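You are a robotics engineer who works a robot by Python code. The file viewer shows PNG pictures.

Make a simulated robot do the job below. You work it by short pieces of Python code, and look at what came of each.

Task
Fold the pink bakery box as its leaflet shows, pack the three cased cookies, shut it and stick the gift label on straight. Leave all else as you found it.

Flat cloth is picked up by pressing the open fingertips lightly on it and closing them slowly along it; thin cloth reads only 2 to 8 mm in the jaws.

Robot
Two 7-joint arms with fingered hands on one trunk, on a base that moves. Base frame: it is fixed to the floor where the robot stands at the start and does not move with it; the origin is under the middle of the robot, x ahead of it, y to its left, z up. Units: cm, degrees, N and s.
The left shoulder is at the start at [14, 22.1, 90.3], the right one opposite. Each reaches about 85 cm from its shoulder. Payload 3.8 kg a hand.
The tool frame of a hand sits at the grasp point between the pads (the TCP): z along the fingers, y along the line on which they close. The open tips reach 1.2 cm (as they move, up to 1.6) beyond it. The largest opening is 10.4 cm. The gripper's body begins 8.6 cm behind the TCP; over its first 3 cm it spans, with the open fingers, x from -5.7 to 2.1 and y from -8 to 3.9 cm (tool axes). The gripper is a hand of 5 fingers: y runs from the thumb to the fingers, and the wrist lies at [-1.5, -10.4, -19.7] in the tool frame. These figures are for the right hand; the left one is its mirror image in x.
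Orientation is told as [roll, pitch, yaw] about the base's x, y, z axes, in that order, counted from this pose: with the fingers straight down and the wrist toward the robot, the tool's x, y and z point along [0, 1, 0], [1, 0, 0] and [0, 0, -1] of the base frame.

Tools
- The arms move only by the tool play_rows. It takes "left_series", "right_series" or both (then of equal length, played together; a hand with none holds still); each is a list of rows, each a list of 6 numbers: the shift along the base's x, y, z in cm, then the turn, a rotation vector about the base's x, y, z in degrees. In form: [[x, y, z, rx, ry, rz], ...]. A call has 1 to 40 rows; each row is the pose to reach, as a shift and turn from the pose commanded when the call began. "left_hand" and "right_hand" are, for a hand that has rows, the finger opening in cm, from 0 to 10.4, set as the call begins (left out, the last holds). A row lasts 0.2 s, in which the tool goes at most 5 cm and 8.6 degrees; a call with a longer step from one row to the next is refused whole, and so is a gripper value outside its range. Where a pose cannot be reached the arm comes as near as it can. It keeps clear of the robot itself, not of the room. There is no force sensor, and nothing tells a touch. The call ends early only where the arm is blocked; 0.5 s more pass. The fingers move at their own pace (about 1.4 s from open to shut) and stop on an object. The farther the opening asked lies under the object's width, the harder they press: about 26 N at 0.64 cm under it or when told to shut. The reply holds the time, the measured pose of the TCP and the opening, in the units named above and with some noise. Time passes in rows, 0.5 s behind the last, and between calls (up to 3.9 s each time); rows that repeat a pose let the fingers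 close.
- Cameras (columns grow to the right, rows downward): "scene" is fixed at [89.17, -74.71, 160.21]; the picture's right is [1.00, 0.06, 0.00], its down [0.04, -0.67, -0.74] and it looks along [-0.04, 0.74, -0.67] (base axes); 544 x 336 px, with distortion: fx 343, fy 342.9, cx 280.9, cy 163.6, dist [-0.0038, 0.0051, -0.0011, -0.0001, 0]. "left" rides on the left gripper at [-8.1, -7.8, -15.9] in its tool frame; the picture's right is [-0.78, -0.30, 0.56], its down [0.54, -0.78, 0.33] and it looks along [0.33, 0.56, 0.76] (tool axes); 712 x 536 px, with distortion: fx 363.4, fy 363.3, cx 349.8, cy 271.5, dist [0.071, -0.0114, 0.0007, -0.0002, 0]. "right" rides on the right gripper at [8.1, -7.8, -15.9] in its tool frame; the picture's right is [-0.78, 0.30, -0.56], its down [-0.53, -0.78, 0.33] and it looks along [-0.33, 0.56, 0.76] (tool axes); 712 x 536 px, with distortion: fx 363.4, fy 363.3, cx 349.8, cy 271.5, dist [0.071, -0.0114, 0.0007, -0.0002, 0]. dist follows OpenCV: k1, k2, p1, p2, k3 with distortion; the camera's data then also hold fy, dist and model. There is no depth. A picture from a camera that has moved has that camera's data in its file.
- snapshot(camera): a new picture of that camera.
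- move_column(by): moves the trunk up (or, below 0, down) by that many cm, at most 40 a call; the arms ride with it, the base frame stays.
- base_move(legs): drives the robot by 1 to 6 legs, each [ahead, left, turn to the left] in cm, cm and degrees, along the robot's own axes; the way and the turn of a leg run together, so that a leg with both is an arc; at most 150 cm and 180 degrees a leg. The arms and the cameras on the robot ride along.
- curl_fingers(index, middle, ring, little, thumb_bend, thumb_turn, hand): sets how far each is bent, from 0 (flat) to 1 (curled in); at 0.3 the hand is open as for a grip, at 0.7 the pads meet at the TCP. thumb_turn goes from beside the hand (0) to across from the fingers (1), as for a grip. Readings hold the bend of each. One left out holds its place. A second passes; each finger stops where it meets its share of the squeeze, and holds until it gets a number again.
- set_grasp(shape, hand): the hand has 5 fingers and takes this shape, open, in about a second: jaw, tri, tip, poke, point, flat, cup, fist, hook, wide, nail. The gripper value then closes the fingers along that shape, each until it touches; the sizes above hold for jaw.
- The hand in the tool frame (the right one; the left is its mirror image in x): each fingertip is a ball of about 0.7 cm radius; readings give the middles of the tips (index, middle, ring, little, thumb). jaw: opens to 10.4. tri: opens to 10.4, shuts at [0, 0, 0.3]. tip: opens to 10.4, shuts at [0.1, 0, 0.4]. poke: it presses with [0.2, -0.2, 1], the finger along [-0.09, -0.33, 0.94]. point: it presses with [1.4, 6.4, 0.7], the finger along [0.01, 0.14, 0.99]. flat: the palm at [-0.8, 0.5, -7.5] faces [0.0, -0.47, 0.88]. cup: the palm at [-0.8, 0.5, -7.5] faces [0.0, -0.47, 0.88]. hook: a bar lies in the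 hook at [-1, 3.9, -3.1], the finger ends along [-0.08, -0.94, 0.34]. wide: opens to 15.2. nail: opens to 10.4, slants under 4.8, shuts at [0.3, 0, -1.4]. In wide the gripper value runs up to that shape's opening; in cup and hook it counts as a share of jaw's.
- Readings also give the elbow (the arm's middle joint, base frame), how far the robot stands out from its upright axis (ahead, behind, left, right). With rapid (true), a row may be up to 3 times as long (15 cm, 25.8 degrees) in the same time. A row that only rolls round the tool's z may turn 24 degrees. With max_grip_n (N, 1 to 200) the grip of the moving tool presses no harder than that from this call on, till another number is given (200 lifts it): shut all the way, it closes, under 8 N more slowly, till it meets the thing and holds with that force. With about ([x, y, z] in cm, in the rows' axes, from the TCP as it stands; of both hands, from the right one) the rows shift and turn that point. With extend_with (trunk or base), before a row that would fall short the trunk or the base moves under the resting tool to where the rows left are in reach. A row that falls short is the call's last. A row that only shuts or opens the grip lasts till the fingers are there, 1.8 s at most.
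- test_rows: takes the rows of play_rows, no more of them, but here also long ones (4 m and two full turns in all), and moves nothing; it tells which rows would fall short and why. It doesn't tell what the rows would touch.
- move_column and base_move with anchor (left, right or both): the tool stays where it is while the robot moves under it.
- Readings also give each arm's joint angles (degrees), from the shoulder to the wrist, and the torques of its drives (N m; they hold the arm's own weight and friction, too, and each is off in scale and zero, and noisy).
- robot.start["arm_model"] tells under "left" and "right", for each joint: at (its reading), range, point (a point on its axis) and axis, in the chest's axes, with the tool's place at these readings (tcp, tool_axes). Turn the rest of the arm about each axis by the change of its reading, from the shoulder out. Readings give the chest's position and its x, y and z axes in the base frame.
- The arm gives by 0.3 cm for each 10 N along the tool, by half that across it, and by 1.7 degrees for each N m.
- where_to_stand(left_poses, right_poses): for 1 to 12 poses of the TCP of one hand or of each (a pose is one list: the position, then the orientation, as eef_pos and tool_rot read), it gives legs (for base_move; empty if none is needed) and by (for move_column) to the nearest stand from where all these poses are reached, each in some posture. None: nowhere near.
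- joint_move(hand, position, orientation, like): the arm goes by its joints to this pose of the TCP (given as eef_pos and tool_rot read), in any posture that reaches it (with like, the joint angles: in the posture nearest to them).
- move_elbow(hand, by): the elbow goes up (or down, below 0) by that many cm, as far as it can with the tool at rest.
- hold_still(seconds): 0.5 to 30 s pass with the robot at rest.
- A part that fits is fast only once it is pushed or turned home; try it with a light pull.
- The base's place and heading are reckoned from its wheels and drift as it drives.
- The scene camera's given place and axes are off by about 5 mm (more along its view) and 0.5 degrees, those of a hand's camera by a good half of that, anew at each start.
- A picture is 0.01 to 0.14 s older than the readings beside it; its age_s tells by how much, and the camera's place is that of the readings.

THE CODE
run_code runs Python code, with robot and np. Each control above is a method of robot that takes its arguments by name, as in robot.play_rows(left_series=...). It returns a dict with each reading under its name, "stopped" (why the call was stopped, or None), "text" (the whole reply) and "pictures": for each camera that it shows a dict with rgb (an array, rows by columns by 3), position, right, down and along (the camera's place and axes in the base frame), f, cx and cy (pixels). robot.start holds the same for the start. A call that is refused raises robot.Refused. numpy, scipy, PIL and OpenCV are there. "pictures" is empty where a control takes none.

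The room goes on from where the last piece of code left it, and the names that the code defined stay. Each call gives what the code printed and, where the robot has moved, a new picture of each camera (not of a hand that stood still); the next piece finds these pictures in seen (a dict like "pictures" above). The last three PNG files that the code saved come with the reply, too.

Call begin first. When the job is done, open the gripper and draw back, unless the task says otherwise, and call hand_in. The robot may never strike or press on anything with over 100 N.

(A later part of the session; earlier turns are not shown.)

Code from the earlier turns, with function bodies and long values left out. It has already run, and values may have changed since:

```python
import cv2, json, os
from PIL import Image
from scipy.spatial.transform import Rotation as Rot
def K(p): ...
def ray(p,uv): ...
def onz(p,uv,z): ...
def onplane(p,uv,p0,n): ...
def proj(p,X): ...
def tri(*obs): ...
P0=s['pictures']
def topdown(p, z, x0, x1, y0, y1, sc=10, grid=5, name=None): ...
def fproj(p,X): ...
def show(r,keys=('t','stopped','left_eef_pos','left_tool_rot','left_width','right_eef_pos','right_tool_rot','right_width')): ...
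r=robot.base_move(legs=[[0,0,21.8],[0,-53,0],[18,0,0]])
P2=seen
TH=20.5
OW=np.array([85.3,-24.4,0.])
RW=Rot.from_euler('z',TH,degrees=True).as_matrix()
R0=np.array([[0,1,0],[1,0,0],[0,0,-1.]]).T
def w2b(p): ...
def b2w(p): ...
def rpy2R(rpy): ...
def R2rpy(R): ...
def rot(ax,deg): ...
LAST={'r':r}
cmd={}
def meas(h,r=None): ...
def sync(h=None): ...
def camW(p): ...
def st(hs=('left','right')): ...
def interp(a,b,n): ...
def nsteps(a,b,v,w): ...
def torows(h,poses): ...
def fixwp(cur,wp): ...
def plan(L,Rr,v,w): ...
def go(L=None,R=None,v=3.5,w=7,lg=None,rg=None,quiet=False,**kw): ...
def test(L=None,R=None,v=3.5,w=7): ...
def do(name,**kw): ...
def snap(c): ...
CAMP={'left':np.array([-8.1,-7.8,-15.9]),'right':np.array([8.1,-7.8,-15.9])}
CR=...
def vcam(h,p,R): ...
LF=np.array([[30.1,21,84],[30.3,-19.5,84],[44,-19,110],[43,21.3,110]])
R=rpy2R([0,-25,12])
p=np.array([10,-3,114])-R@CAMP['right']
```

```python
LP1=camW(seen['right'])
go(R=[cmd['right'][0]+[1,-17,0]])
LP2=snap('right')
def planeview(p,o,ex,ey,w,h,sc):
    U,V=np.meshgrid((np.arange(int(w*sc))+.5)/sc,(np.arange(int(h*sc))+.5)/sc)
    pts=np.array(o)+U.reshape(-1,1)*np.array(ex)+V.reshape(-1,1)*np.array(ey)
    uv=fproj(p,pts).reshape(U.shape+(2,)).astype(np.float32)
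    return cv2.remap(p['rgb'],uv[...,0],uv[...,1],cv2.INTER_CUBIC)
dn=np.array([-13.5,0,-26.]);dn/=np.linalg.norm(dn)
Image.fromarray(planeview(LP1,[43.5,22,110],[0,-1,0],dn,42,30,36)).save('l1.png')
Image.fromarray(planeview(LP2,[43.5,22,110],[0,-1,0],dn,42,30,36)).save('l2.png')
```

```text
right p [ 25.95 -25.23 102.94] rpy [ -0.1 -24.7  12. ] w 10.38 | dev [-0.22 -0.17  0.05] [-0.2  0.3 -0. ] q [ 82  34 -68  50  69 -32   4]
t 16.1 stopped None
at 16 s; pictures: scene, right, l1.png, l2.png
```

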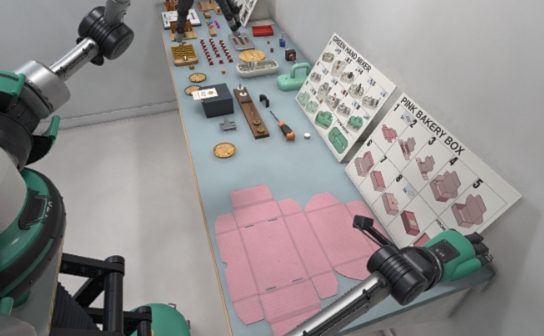

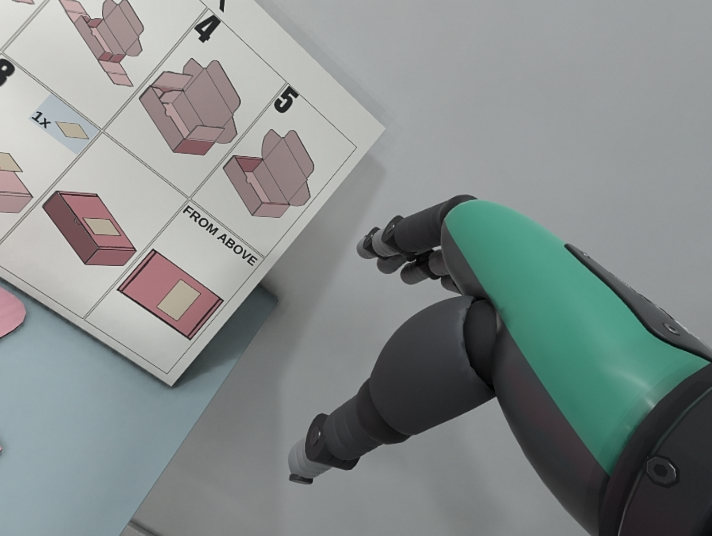

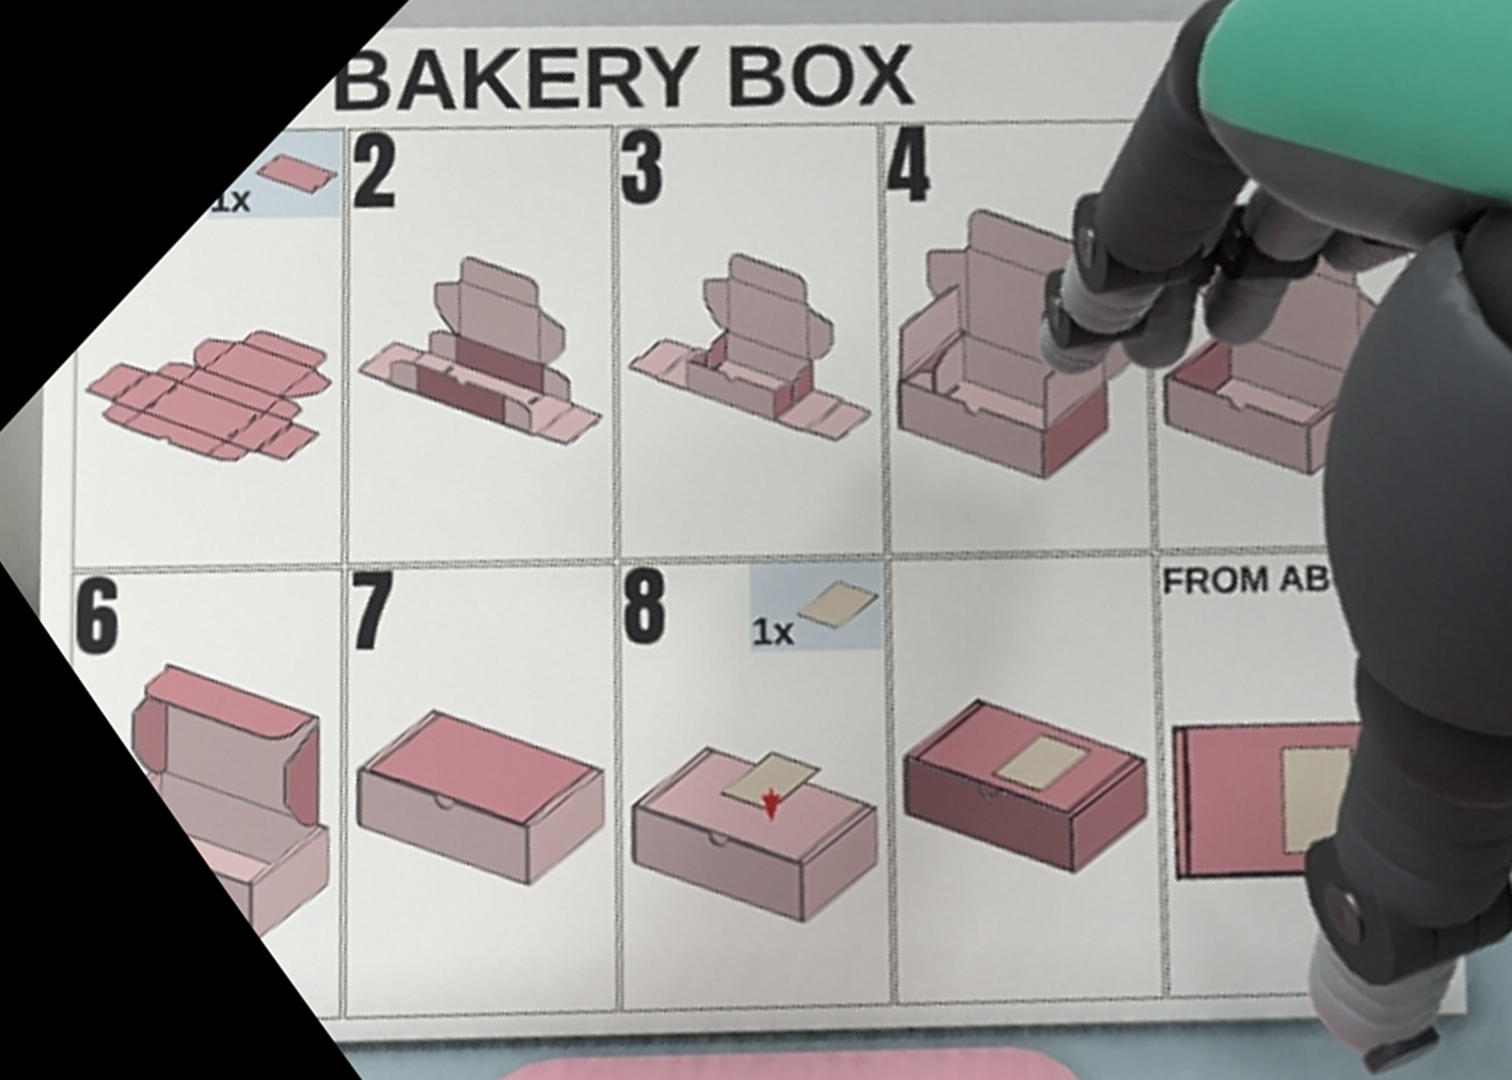

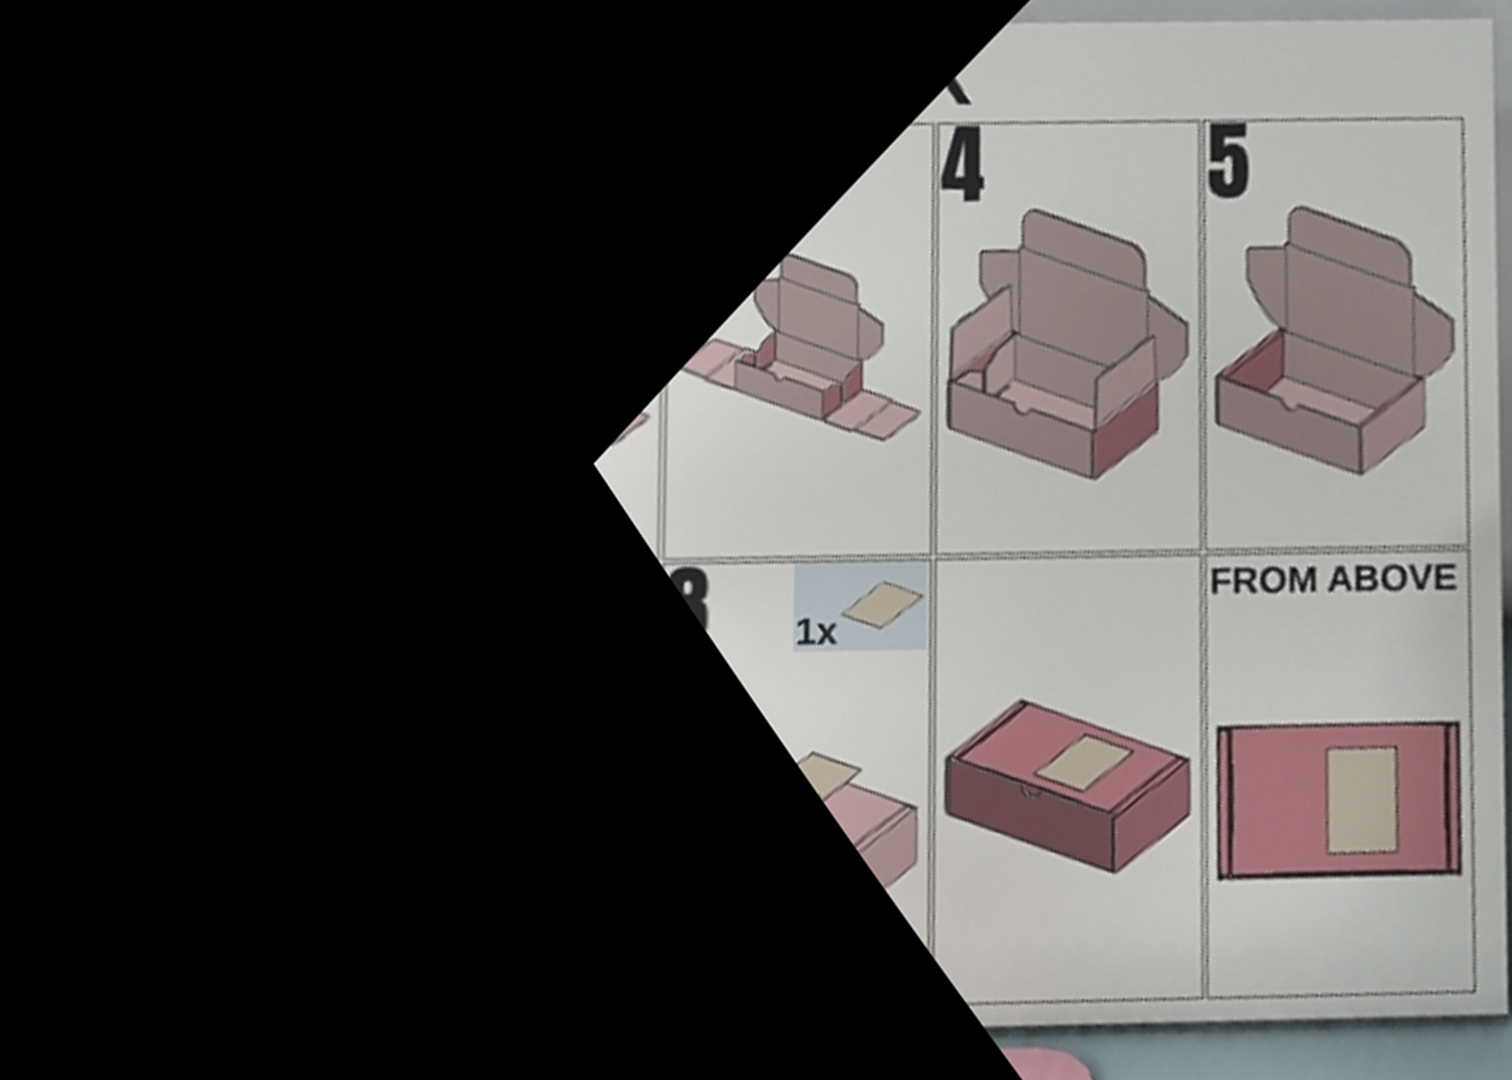

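```python
views=[]
def both():
    out=[]
    for h in('left','right'):
        c=snap(h);c['hand']=h;c['tp'],c['tR']=meas(h);out.append(c)
    return out
Rz=rpy2R([0,0,0])
go(R=[([5,-24,108],rpy2R([0,0,0])),([-6,-19,102],Rz)],L=[([-6,22,115],Rz),([-6,19,102],Rz)])
views+=both()
ZT=83.4
a=topdown(views[0],ZT,-16,32,-30,30,20,grid=2,name='tdl.png');a=topdown(views[1],ZT,-16,32,-30,30,20,grid=2,name='tdr.png')
```

```text
left p [ -6.16  19.05 102.  ] rpy [0.  0.2 0.1] w 10.38 | dev [-0.16  0.05  0.  ] [-0.   0.2  0.1] q [ 78  64 -68 127  56 -82  61]
right p [ -6.44 -19.06 102.13] rpy [-0.1 -0.1  0.2] w 10.39 | dev [-0.44 -0.06  0.13] [-0.1 -0.1  0.2] q [ 83  68 -73 129  58 -79  62]
t 19.5 stopped None
at 20 s; pictures: scene, right, left, tdl.png, tdr.png
```

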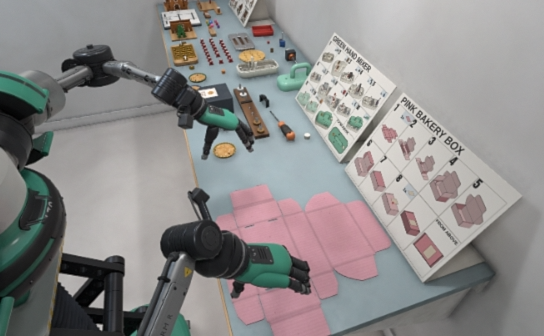

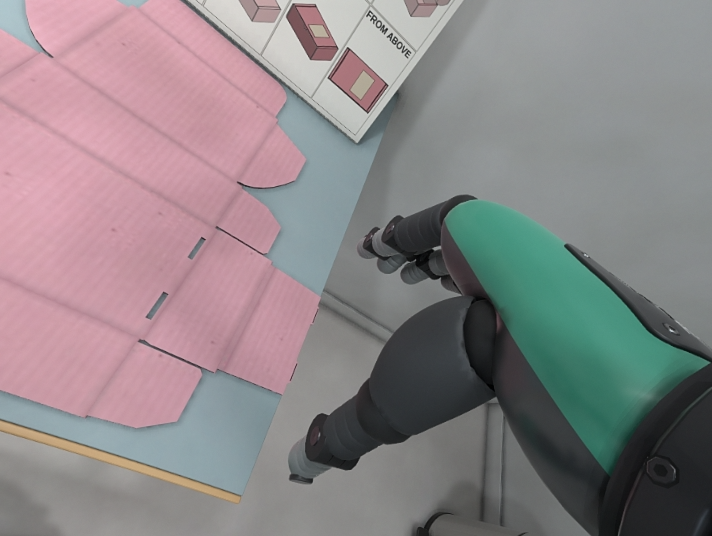

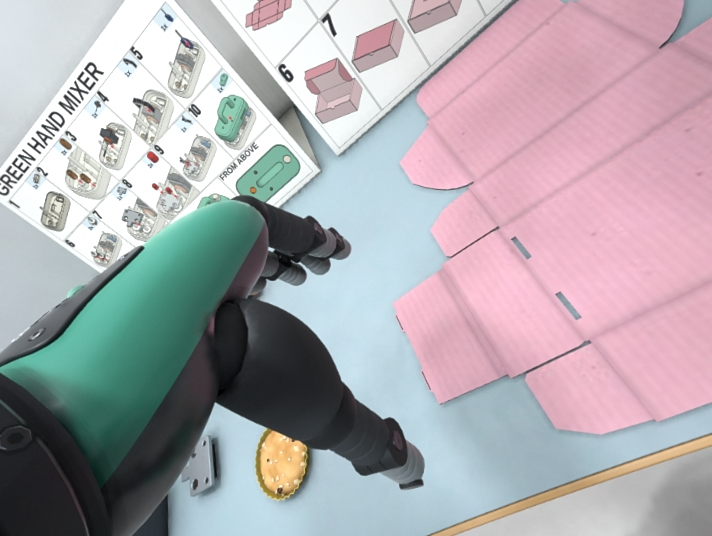

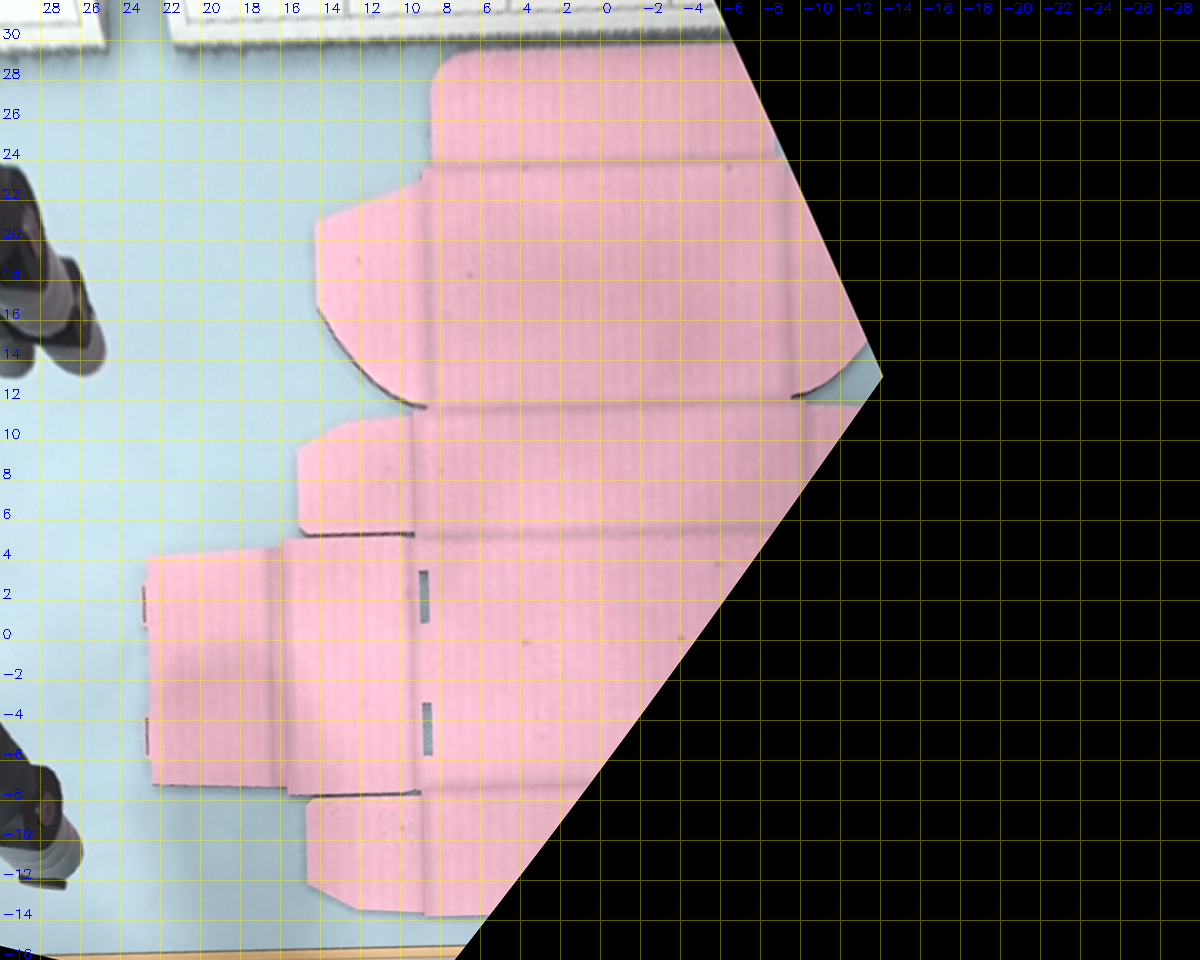

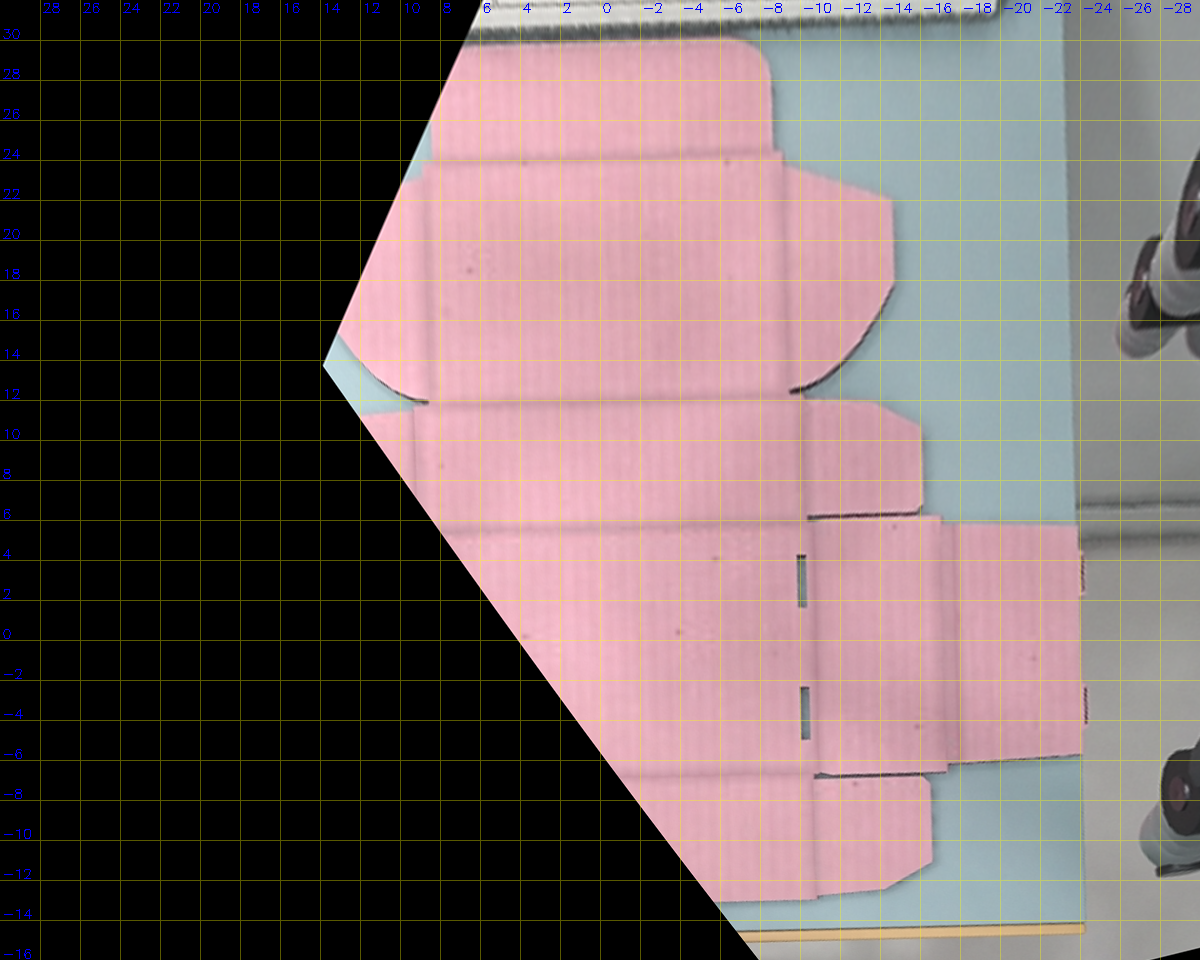

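```python
def setframe(o_w,dth):
    global TH,OW,RW
    old={h:(w2b(cmd[h][0]),RW@cmd[h][1]) for h in cmd}
    o=w2b([o_w[0],o_w[1],0]);TH+=dth;OW=o;RW=Rot.from_euler('z',TH,degrees=True).as_matrix()
    for h in cmd: cmd[h]=(b2w(old[h][0]),RW.T@old[h][1])
setframe([-0.7,-0.6],1.7)
go(R=[([0,-6,100],Rz)],L=[([-8,16,100],rpy2R([0,0,-35]))])
ims=[]
for sh in['nail','point','poke','flat','wide','tip']:
    r=do('set_grasp',shape=sh,hand='right')
    print(sh,r['right_bend'],r['right_fingertips'],r['right_width'])
    c=snap('left');ims.append(c['rgb'])
Image.fromarray(np.vstack([np.hstack(ims[:2]),np.hstack(ims[2:4]),np.hstack(ims[4:])])).save('shapes.png')
```

```text
left p [-8.21 16.02 99.9 ] rpy [  0.    0.1 -34.9] w 10.38 | dev [-0.21  0.02 -0.1 ] [0.1 0.1 0.1] q [ 75  68 -68 129  69 -64  29]
right p [-9.000e-02 -6.110e+00  1.001e+02] rpy [-0.1  0.2 -0.1] w 10.39 | dev [-0.09 -0.11  0.1 ] [-0.1  0.2 -0.1] q [ 85  40 -79 111  50 -83  69]
t 21.3 stopped None
nail [0.31, 0.9, 0.93, 0.93, 0.33, 0.97] [[0.07, 5.8, 0.17], [-0.92, -0.42, -4.32], [-2.48, -0.72, -5.23], [-3.72, -0.96, -5.74], [0.0, -5.88, 0.19]] 9.78
point [0.26, 0.96, 0.97, 0.96, 1.0, 0.58] [[1.45, 6.63, -0.15], [-0.95, -0.84, -5.16], [-2.47, -1.18, -5.75], [-3.74, -0.97, -6.14], [1.85, 3.44, -2.7]] 0.0
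poke [0.7, 0.91, 0.92, 0.92, 1.0, 0.94] [[0.22, 0.36, 0.23], [-0.82, -0.36, -4.48], [-2.59, -0.69, -4.98], [-3.67, -0.85, -5.62], [1.08, 0.08, -3.76]] 0.0
flat [0.03, 0.03, 0.07, 0.15, 0.34, 0.26] [[1.01, 9.17, -1.88], [-1.06, 10.32, -1.49], [-3.28, 9.09, -1.63], [-5.57, 6.6, -2.69], [4.51, 5.34, -4.62]] 0.0
wide [0.14, 0.14, 0.1, 0.0, 0.01, 0.8] [[0.63, 8.19, -1.4], [-1.08, 8.62, -1.36], [-2.78, 8.59, -1.76], [-4.69, 7.65, -3.69], [0.87, -7.5, -0.77]] 12.7
tip [0.29, 0.92, 0.93, 0.92, 0.35, 0.99] [[-0.01, 5.99, 0.13], [-0.94, -0.28, -4.62], [-2.51, -0.68, -5.32], [-3.71, -0.88, -5.6], [-0.04, -5.94, 0.06]] 9.8
at 29 s; pictures: scene, right, left, shapes.png
```

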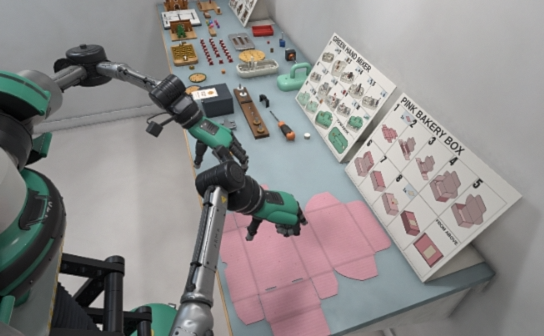

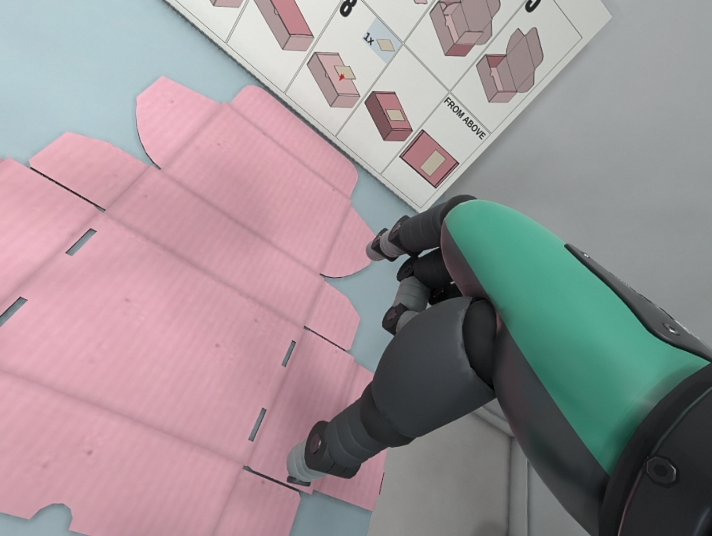

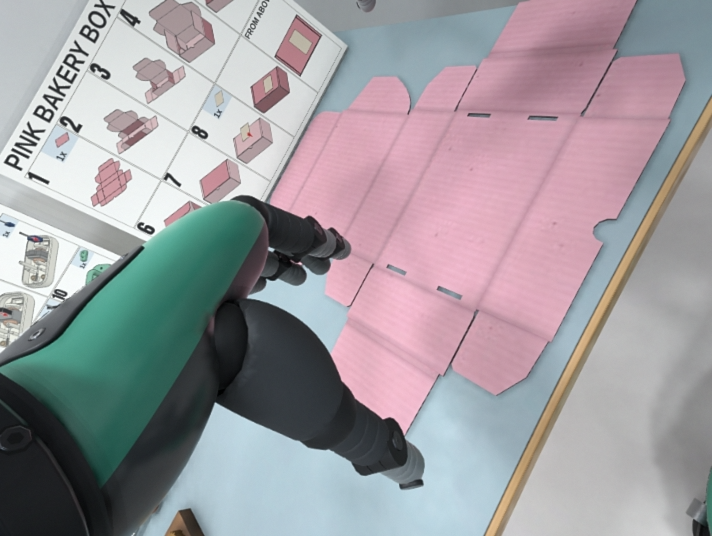

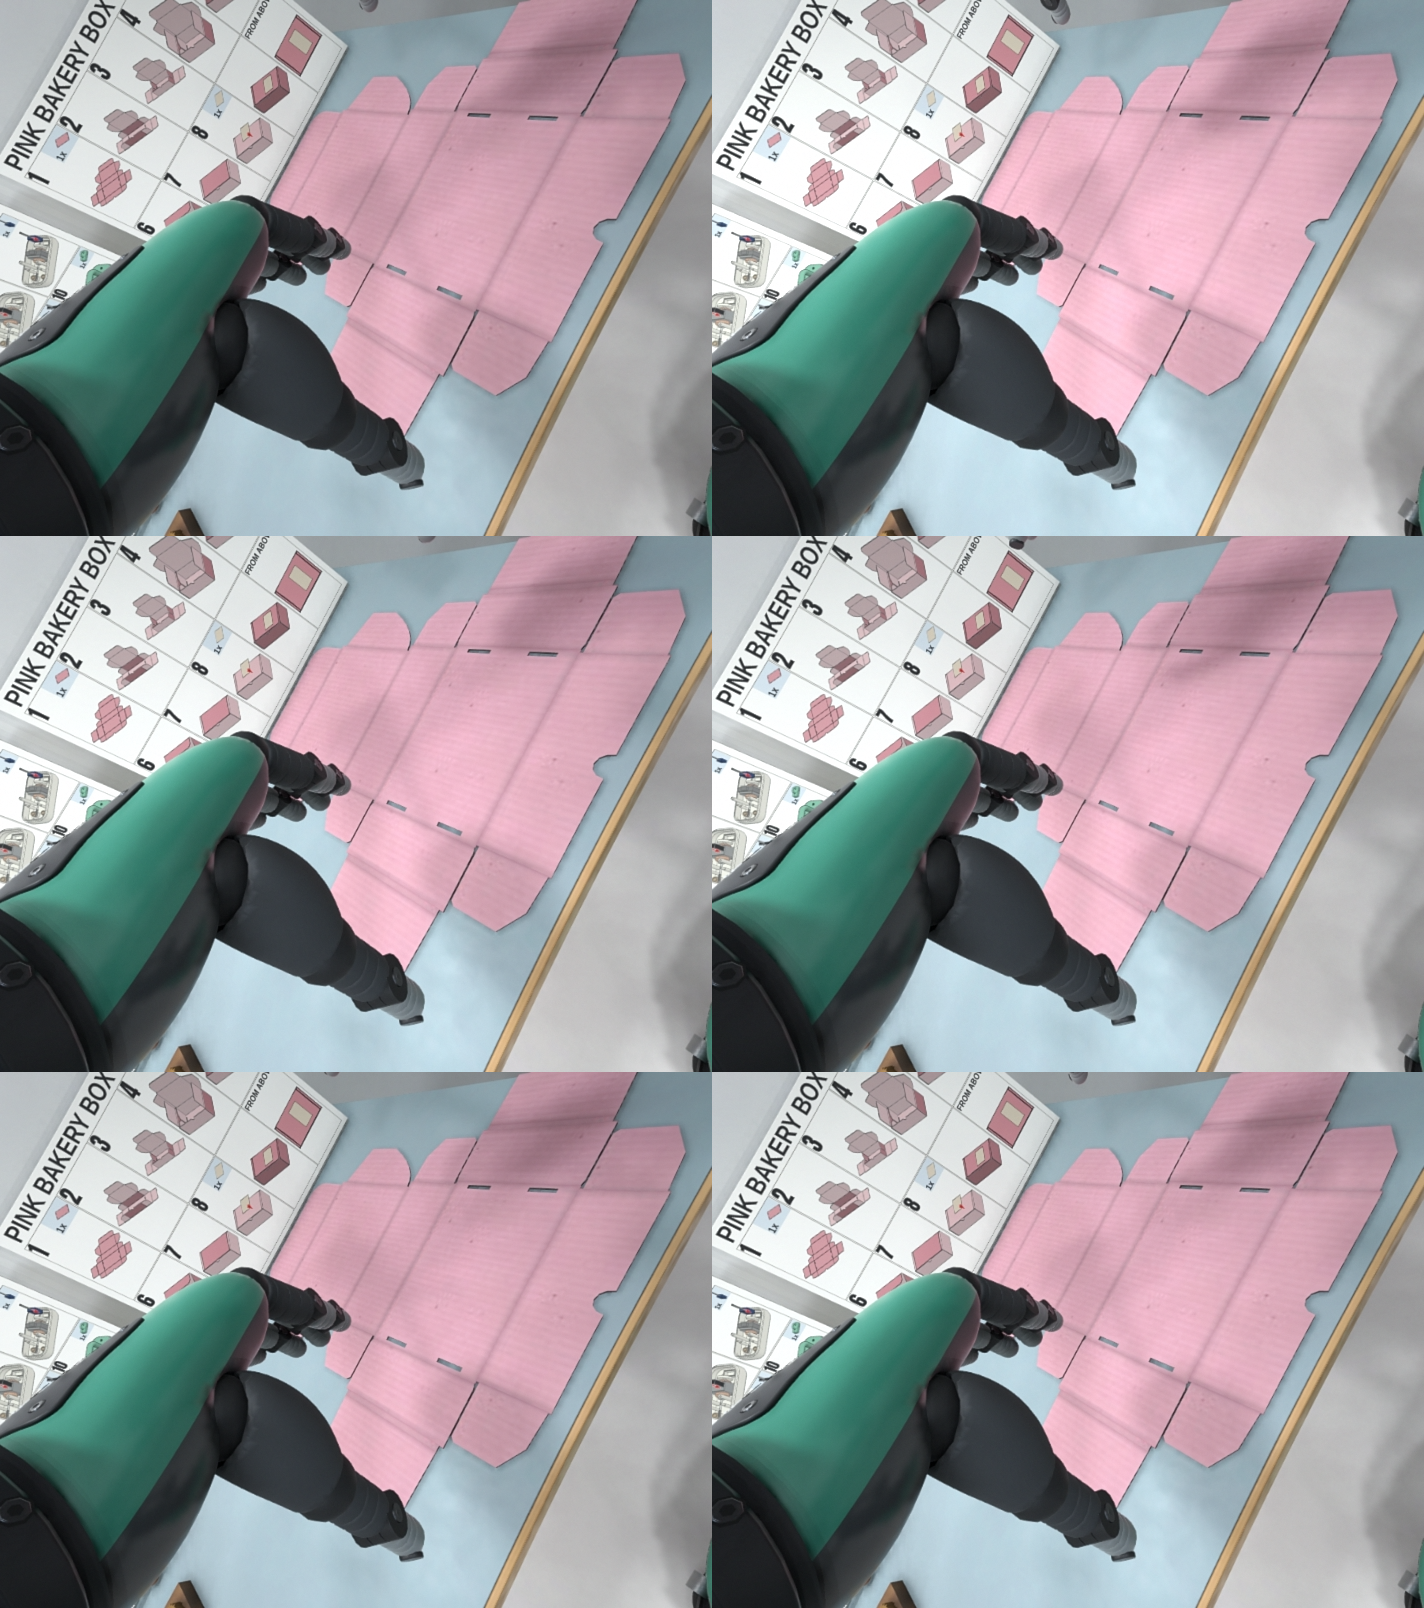

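```python
views=both()
R=rpy2R([-30,0,-25]);p=np.array([-10,14,107])-R@CAMP['left']
print(p,proj(vcam('left',p,R),[[0,-6,93],[6,-6,93],[-6,-6,93],[0,-6,103]]).round())
test(L=[(p,R)])
```

```text
[-3.32602942  9.85600375 89.18019608] [[ 504.  106.]
 [ 427.   74.]
 [ 604.  146.]
 [ 579. -154.]]
every row is in reach
left fingertips at the last pose, as now bent (base frame): [[83.6, -18.4, 89.2], [83.8, -17.0, 88.3], [84.0, -15.3, 87.8], [83.8, -13.0, 88.7], [72.0, -17.3, 89.0]]
at 29 s; pictures: scene
```

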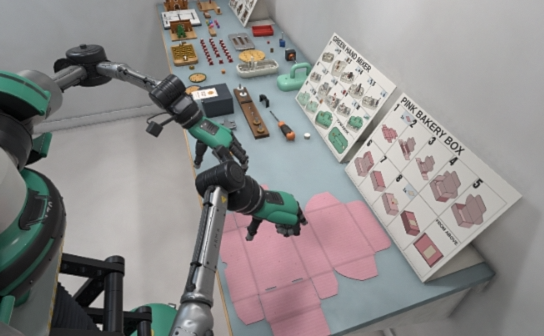

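```python
R=rpy2R([-65,0,-10]);p=np.array([-8,22,115])-R@CAMP['left']
print(p,proj(vcam('left',p,R),[[0,-6,100],[6,-6,100],[-6,-6,100],[0,-6,112]]).round())
test(L=[([-6,18,105],rpy2R([-30,0,-20])),(p,R)])
```

```text
[ -2.22638697   9.82537684 100.93927656] [[481. 288.]
 [441. 235.]
 [530. 351.]
 [619. 172.]]
every row is in reach
left fingertips at the last pose, as now bent (base frame): [[84.7, -16.3, 101.4], [84.6, -15.7, 99.8], [84.5, -14.6, 98.4], [83.7, -12.4, 97.9], [73.2, -18.5, 100.9]]
at 29 s; pictures: scene
```

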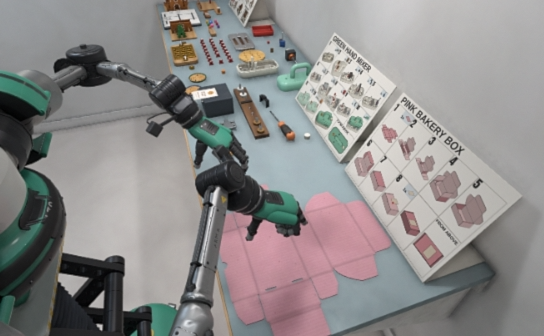

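```python
p=p+[0,2,-3]
go(L=[([-6,18,103],rpy2R([-30,0,-20])),(p,R)])
ims=[];HV={}
for sh,g in[('nail',None),('nail',2.0),('point',None),('poke',None),('flat',None),('jaw',None)]:
    r=do('set_grasp',shape=sh,hand='right')
    if g is not None: r=go(R=[None],rg=g,quiet=True)
    print(sh,r['right_bend'],r['right_fingertips'],r['right_width'])
    c=snap('left');ims.append(cv2.resize(c['rgb'][100:420,360:680],None,fx=2,fy=2,interpolation=cv2.INTER_CUBIC));HV[sh,g]=(c,r)
Image.fromarray(np.vstack([np.hstack(ims[:3]),np.hstack(ims[3:])])).save('shapes.png')
```

```text
left p [-2.46 11.81 98.03] rpy [-65.1   0.   -9.8] w 10.38 | dev [-0.24 -0.01  0.09] [-0.1  0.   0.2] q [ 50  66 -61 107 128 -24  11]
t 31.8 stopped None
nail [0.3, 0.93, 0.95, 0.96, 0.35, 0.97] [[0.02, 5.75, 0.17], [-0.97, -0.39, -4.62], [-2.52, -0.71, -5.54], [-3.61, -0.81, -6.1], [0.0, -5.93, 0.13]] 9.72
nail [0.72, 0.93, 0.95, 0.96, 0.5, 1.0] [[0.27, 1.69, -1.45], [-0.97, -0.39, -4.62], [-2.47, -0.81, -5.51], [-3.61, -0.82, -6.18], [0.34, -1.81, -1.53]] 2.01
point [0.26, 0.98, 0.96, 0.95, 1.0, 0.58] [[1.46, 6.66, -0.16], [-0.96, -0.73, -5.5], [-2.55, -1.16, -5.57], [-3.71, -1.05, -6.0], [1.85, 3.29, -2.67]] 0.01
poke [0.68, 0.92, 0.94, 0.93, 1.0, 0.93] [[0.19, 0.36, 0.4], [-0.97, -0.28, -4.6], [-2.41, -0.71, -5.24], [-3.75, -0.76, -5.73], [1.08, 0.0, -4.03]] 0.01
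flat [0.02, 0.05, 0.04, 0.16, 0.33, 0.14] [[1.03, 9.22, -1.92], [-1.09, 9.97, -1.25], [-3.27, 9.31, -1.9], [-5.54, 6.67, -2.82], [4.48, 5.5, -4.71]] 0.01
jaw [0.3, 0.29, 0.24, 0.27, 0.32, 0.91] [[0.61, 6.03, 0.19], [-1.05, 6.16, 0.42], [-2.88, 6.8, -0.28], [-4.38, 5.83, -2.09], [0.69, -5.35, 0.39]] 9.72
at 42 s; pictures: scene, left, shapes.png
```

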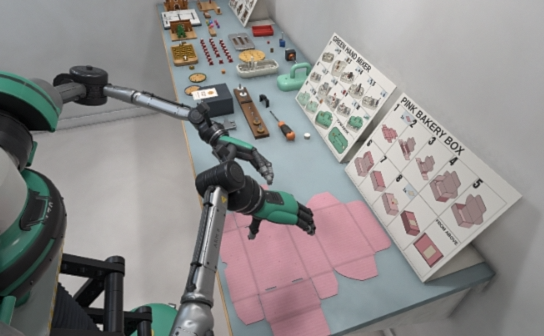

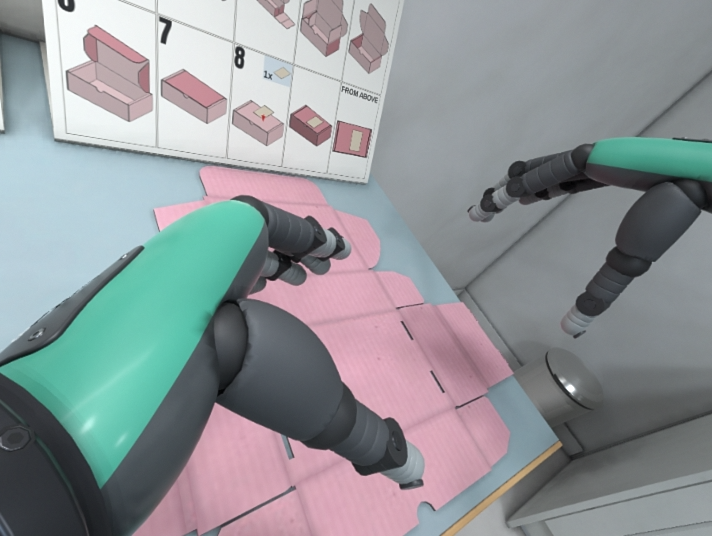

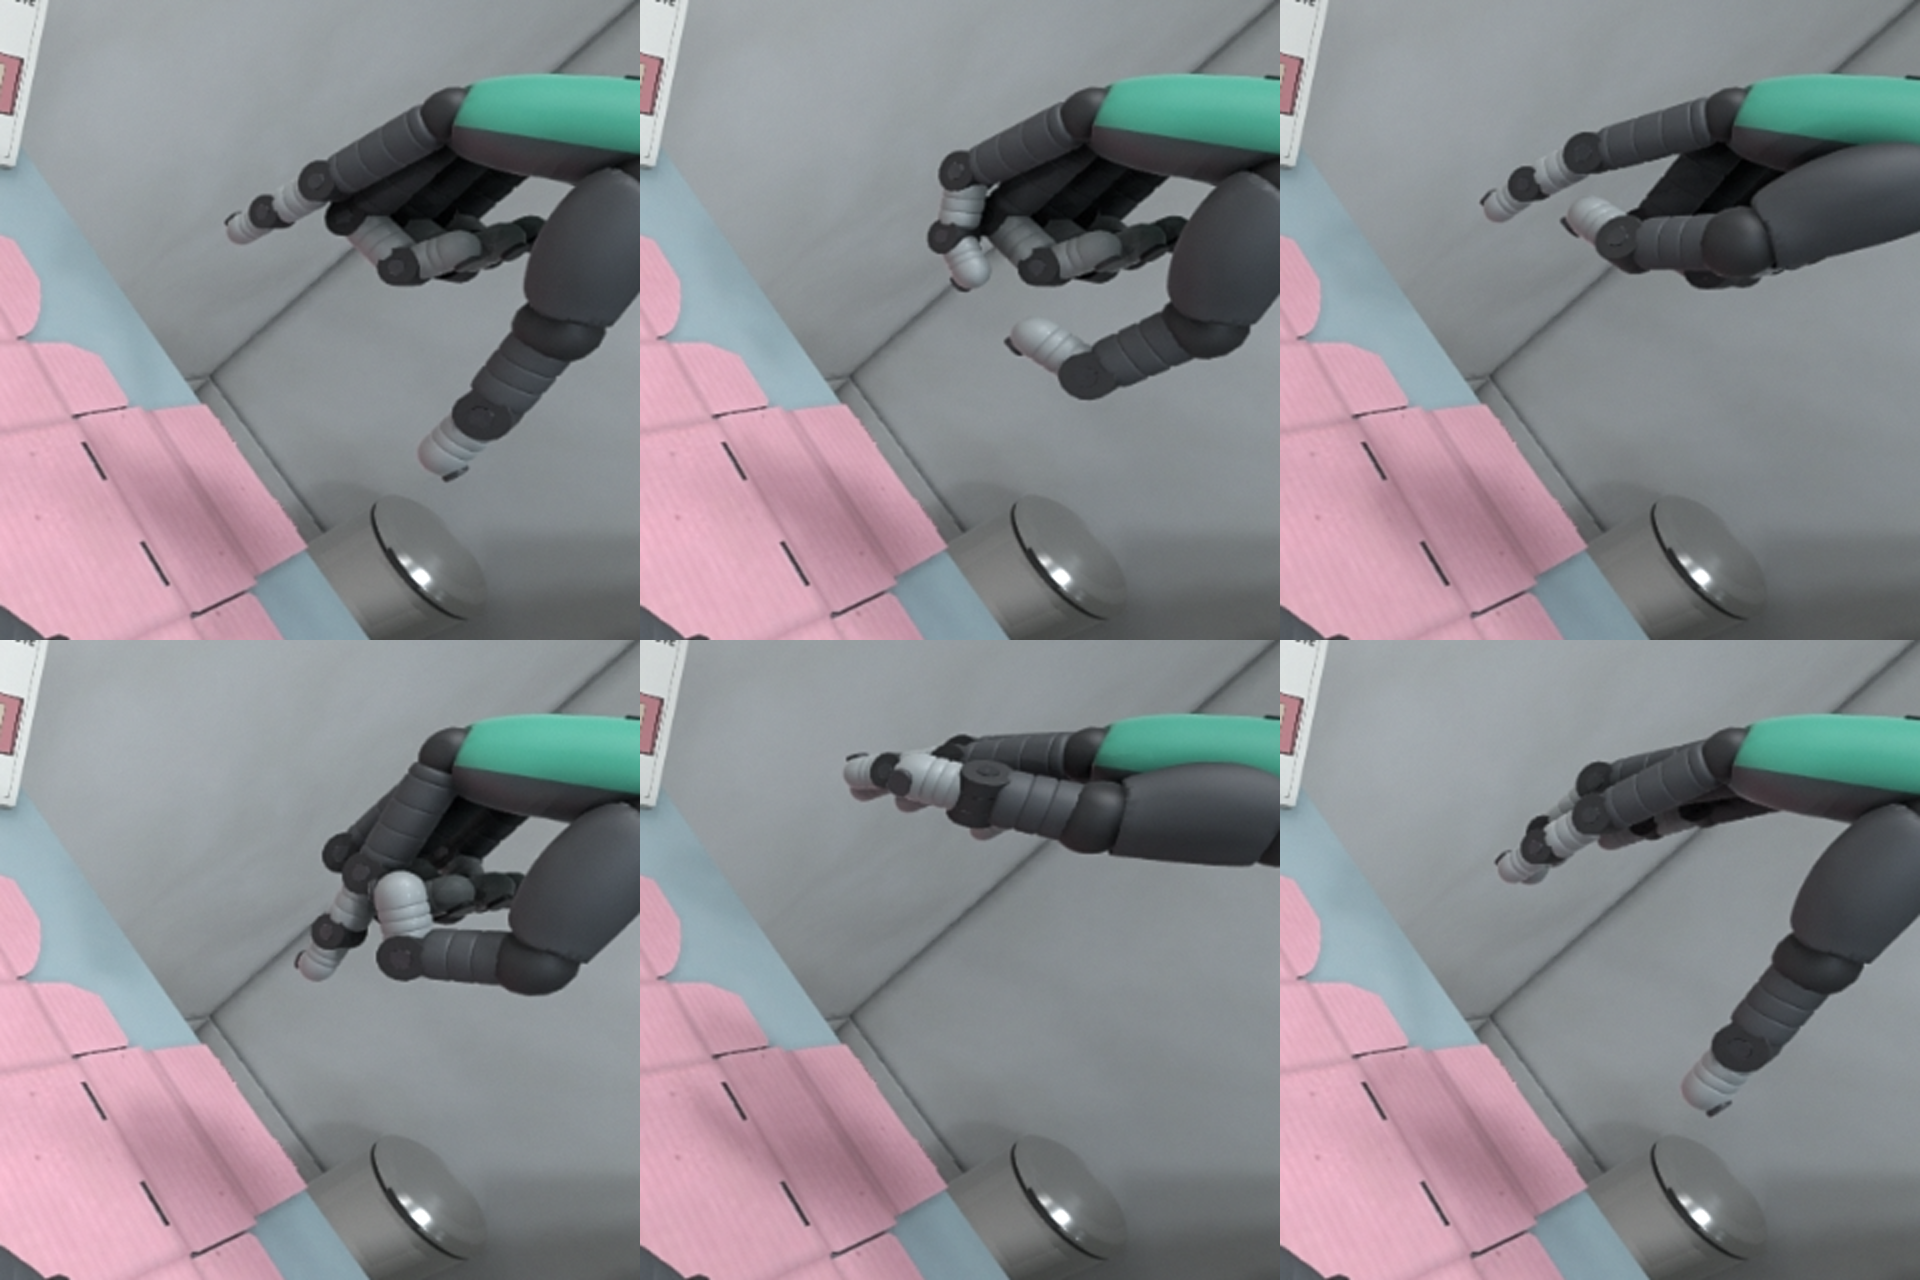

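```python
def toolview(c,r,h,x=0.3,sc=28):
    p,R=meas(h,r)
    y1,y0,z0,z1=12,-10,-14,3
    im=planeview(c,p+R@[x,y1,z0],-R[:,1],R[:,2],y1-y0,z1-z0,sc).copy();ov=im.copy()
    for y in range(y0,y1+1,2):
        cc=int((y1-y)*sc);cv2.line(ov,(cc,0),(cc,im.shape[0]),(255,255,0),1);cv2.putText(im,str(y),(cc+2,12),0,.45,(0,0,255),1)
    for z in range(z0,z1+1,2):
        rr=int((z-z0)*sc);cv2.line(ov,(0,rr),(im.shape[1],rr),(255,255,0),1);cv2.putText(im,str(z),(2,rr+12),0,.45,(0,0,255),1)
    im=cv2.addWeighted(im,.7,ov,.3,0)
    for f in r[h+'_fingertips']:
        X=p+R@np.array(f);o=c['position'];d=X-o
        Y=o+d*((p+R@[x,0,0]-o)@R[:,0])/(d@R[:,0]);t=R.T@(Y-p)
        cv2.circle(im,(int((y1-t[1])*sc),int((t[2]-z0)*sc)),3,(255,0,0),-1)
    return im
ims=[toolview(c,r,'right') for c,r in HV.values()]
Image.fromarray(np.vstack([np.hstack(ims[:3]),np.hstack(ims[3:])])).save('shapes.png')
```

```text
at 42 s; pictures: shapes.png
```

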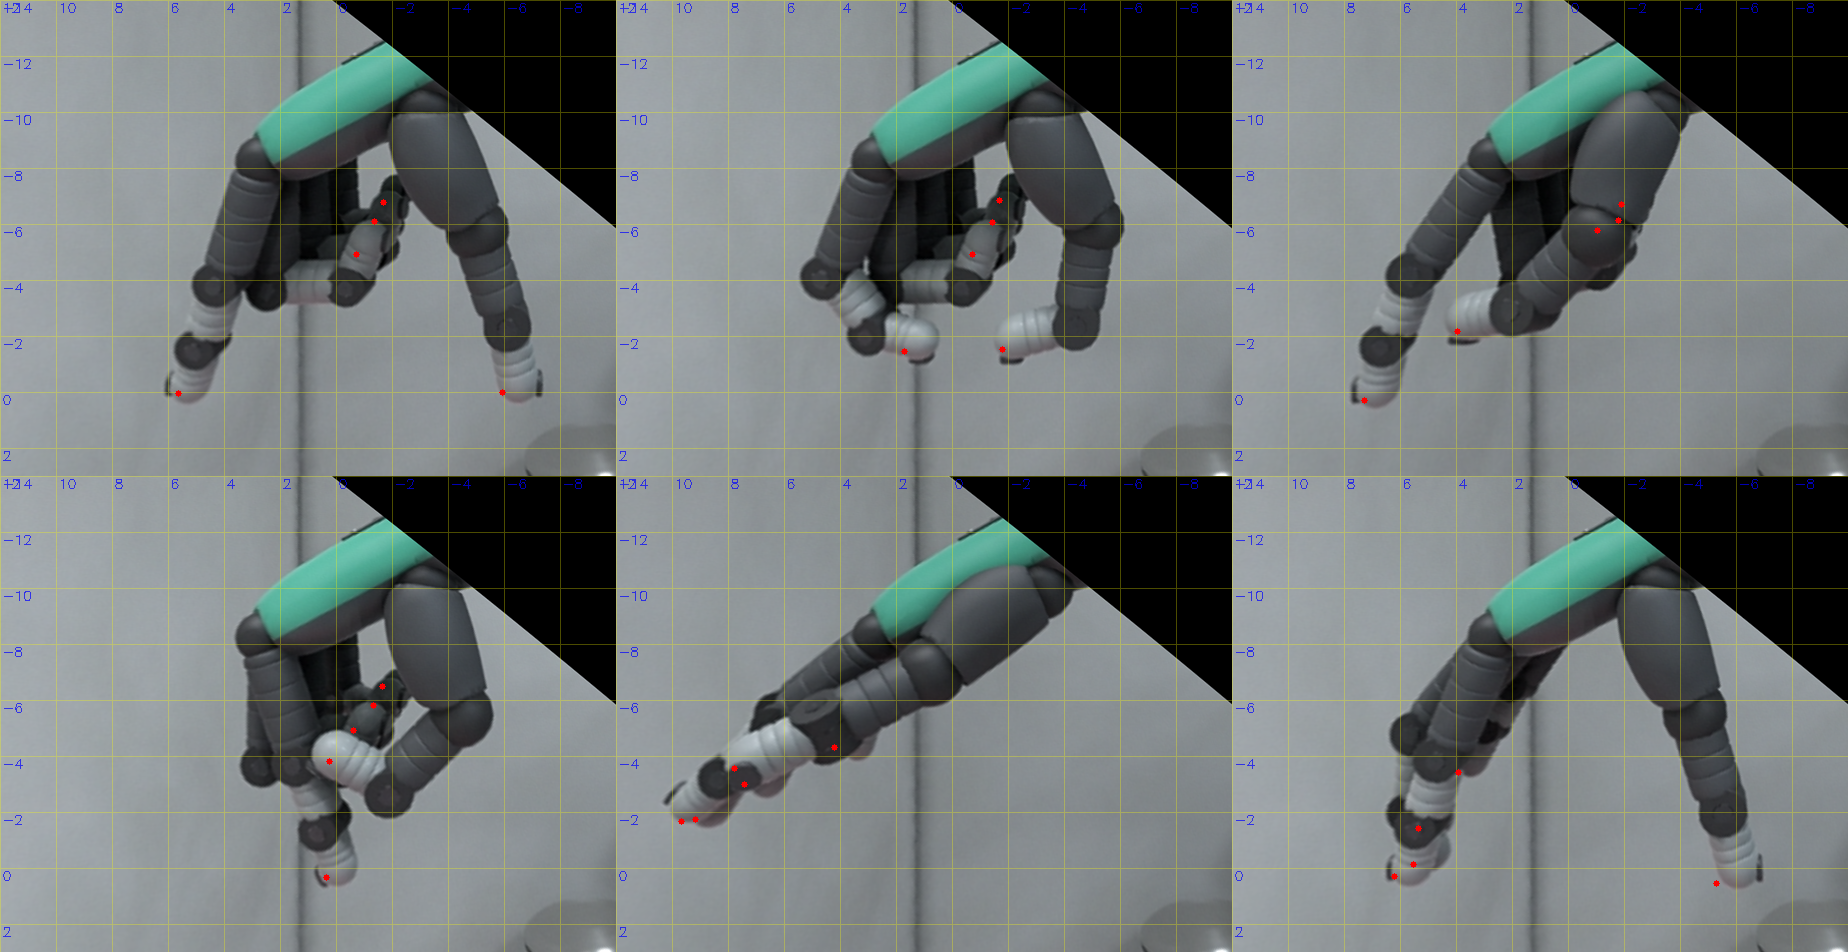

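```python
do('set_grasp',shape='jaw',hand='right')
def addviews():
    do('hold_still',seconds=0.5)
    v=both();views.extend(v);return v
addviews()
for (pl,al),(pr,ar) in [(([-4,17,100],[0,0,0]),([-4,-17,100],[0,0,0])),
                        (([-2,18,103],[-20,-10,10]),([-2,-18,103],[20,-10,-10])),
                        (([4,17,96],[-10,10,-10]),([4,-17,96],[10,10,10])),
                        (([10,18,102],[0,-15,-10]),([10,-18,102],[0,-15,10])),
                        (([-6,16,108],[-10,5,15]),([-6,-16,108],[10,5,-15])),
                        (([-4,19,97],[-35,0,-10]),([-4,-19,97],[35,0,10]))]:
    go(L=[(pl,rpy2R(al))],R=[(pr,rpy2R(ar))]);addviews()
Image.fromarray(np.vstack([np.hstack([cv2.resize(v['rgb'],None,fx=.5,fy=.5) for v in views[i:i+4]]) for i in range(0,16,4)])).save('v.png')
```

```text
left p [ -4.16  16.94 100.01] rpy [-0.1 -0.3  0. ] w 10.38 | dev [-0.16 -0.06  0.01] [-0.1 -0.3 -0. ] q [ 86  59 -81 125  53 -80  69]
right p [ -4.26 -17.02  99.98] rpy [ 0.   0.1 -0.1] w 10.16 | dev [-0.26 -0.02 -0.02] [ 0.   0.1 -0.1] q [ 83  64 -77 125  55 -76  62]
t 45.6 stopped None
left p [ -2.23  17.86 102.98] rpy [-20.2 -10.   10. ] w 10.38 | dev [-0.23 -0.14 -0.02] [-0.2 -0.  -0. ] q [ 80  71 -76 131  44 -62  86]
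right p [ -2.31 -18.18 103.12] rpy [ 20.  -10.1  -9.8] w 10.16 | dev [-0.31 -0.18  0.12] [-0.  -0.1  0.2] q [ 77  76 -72 129  50 -56  77]
t 47.5 stopped None
left p [ 3.75 16.96 95.99] rpy [-9.8  9.9 -9.7] w 10.38 | dev [-0.25 -0.04 -0.01] [ 0.2 -0.1  0.3] q [ 83  50 -79  96  72 -65  43]
right p [  3.73 -17.    96.1 ] rpy [10.   9.9 10. ] w 10.16 | dev [-0.27 -0.    0.1 ] [ 0.  -0.1  0. ] q [ 82  52 -77  94  76 -64  34]
t 50.2 stopped None
left p [  9.87  17.85 101.93] rpy [  0.  -14.9 -10.3] w 10.38 | dev [-0.13 -0.15 -0.07] [ 0.   0.1 -0.3] q [ 86  53 -81 103  46 -56  52]
right p [  9.82 -17.95 102.02] rpy [ -0.1 -15.2  10.3] w 10.16 | dev [-0.18  0.05  0.02] [-0.1 -0.2  0.3] q [ 83  56 -78 101  50 -52  44]
t 51.9 stopped None
left p [ -6.29  15.82 108.25] rpy [-9.9  4.9 14.9] w 10.38 | dev [-0.29 -0.18  0.25] [ 0.1 -0.1 -0.1] q [ 92  57 -71 126  67 -92  84]
right p [ -6.09 -15.79 108.2 ] rpy [ 10.1   5.  -15. ] w 10.16 | dev [-0.09  0.21  0.2 ] [ 0.1 -0.  -0. ] q [ 88  63 -68 125  68 -88  77]
t 54.7 stopped None
left p [-4.34 18.88 97.18] rpy [-35.    0.   -9.8] w 10.38 | dev [-0.34 -0.12  0.18] [-0.  -0.   0.2] q [ 67  77 -73 117  88 -35  39]
right p [ -4.11 -18.96  97.09] rpy [35.1  0.1  9.8] w 10.16 | dev [-0.11  0.04  0.09] [ 0.1  0.1 -0.2] q [ 65  78 -69 112 100 -37  24]
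t 57.6 stopped None
at 58 s; pictures: scene, right, left, v.png
```

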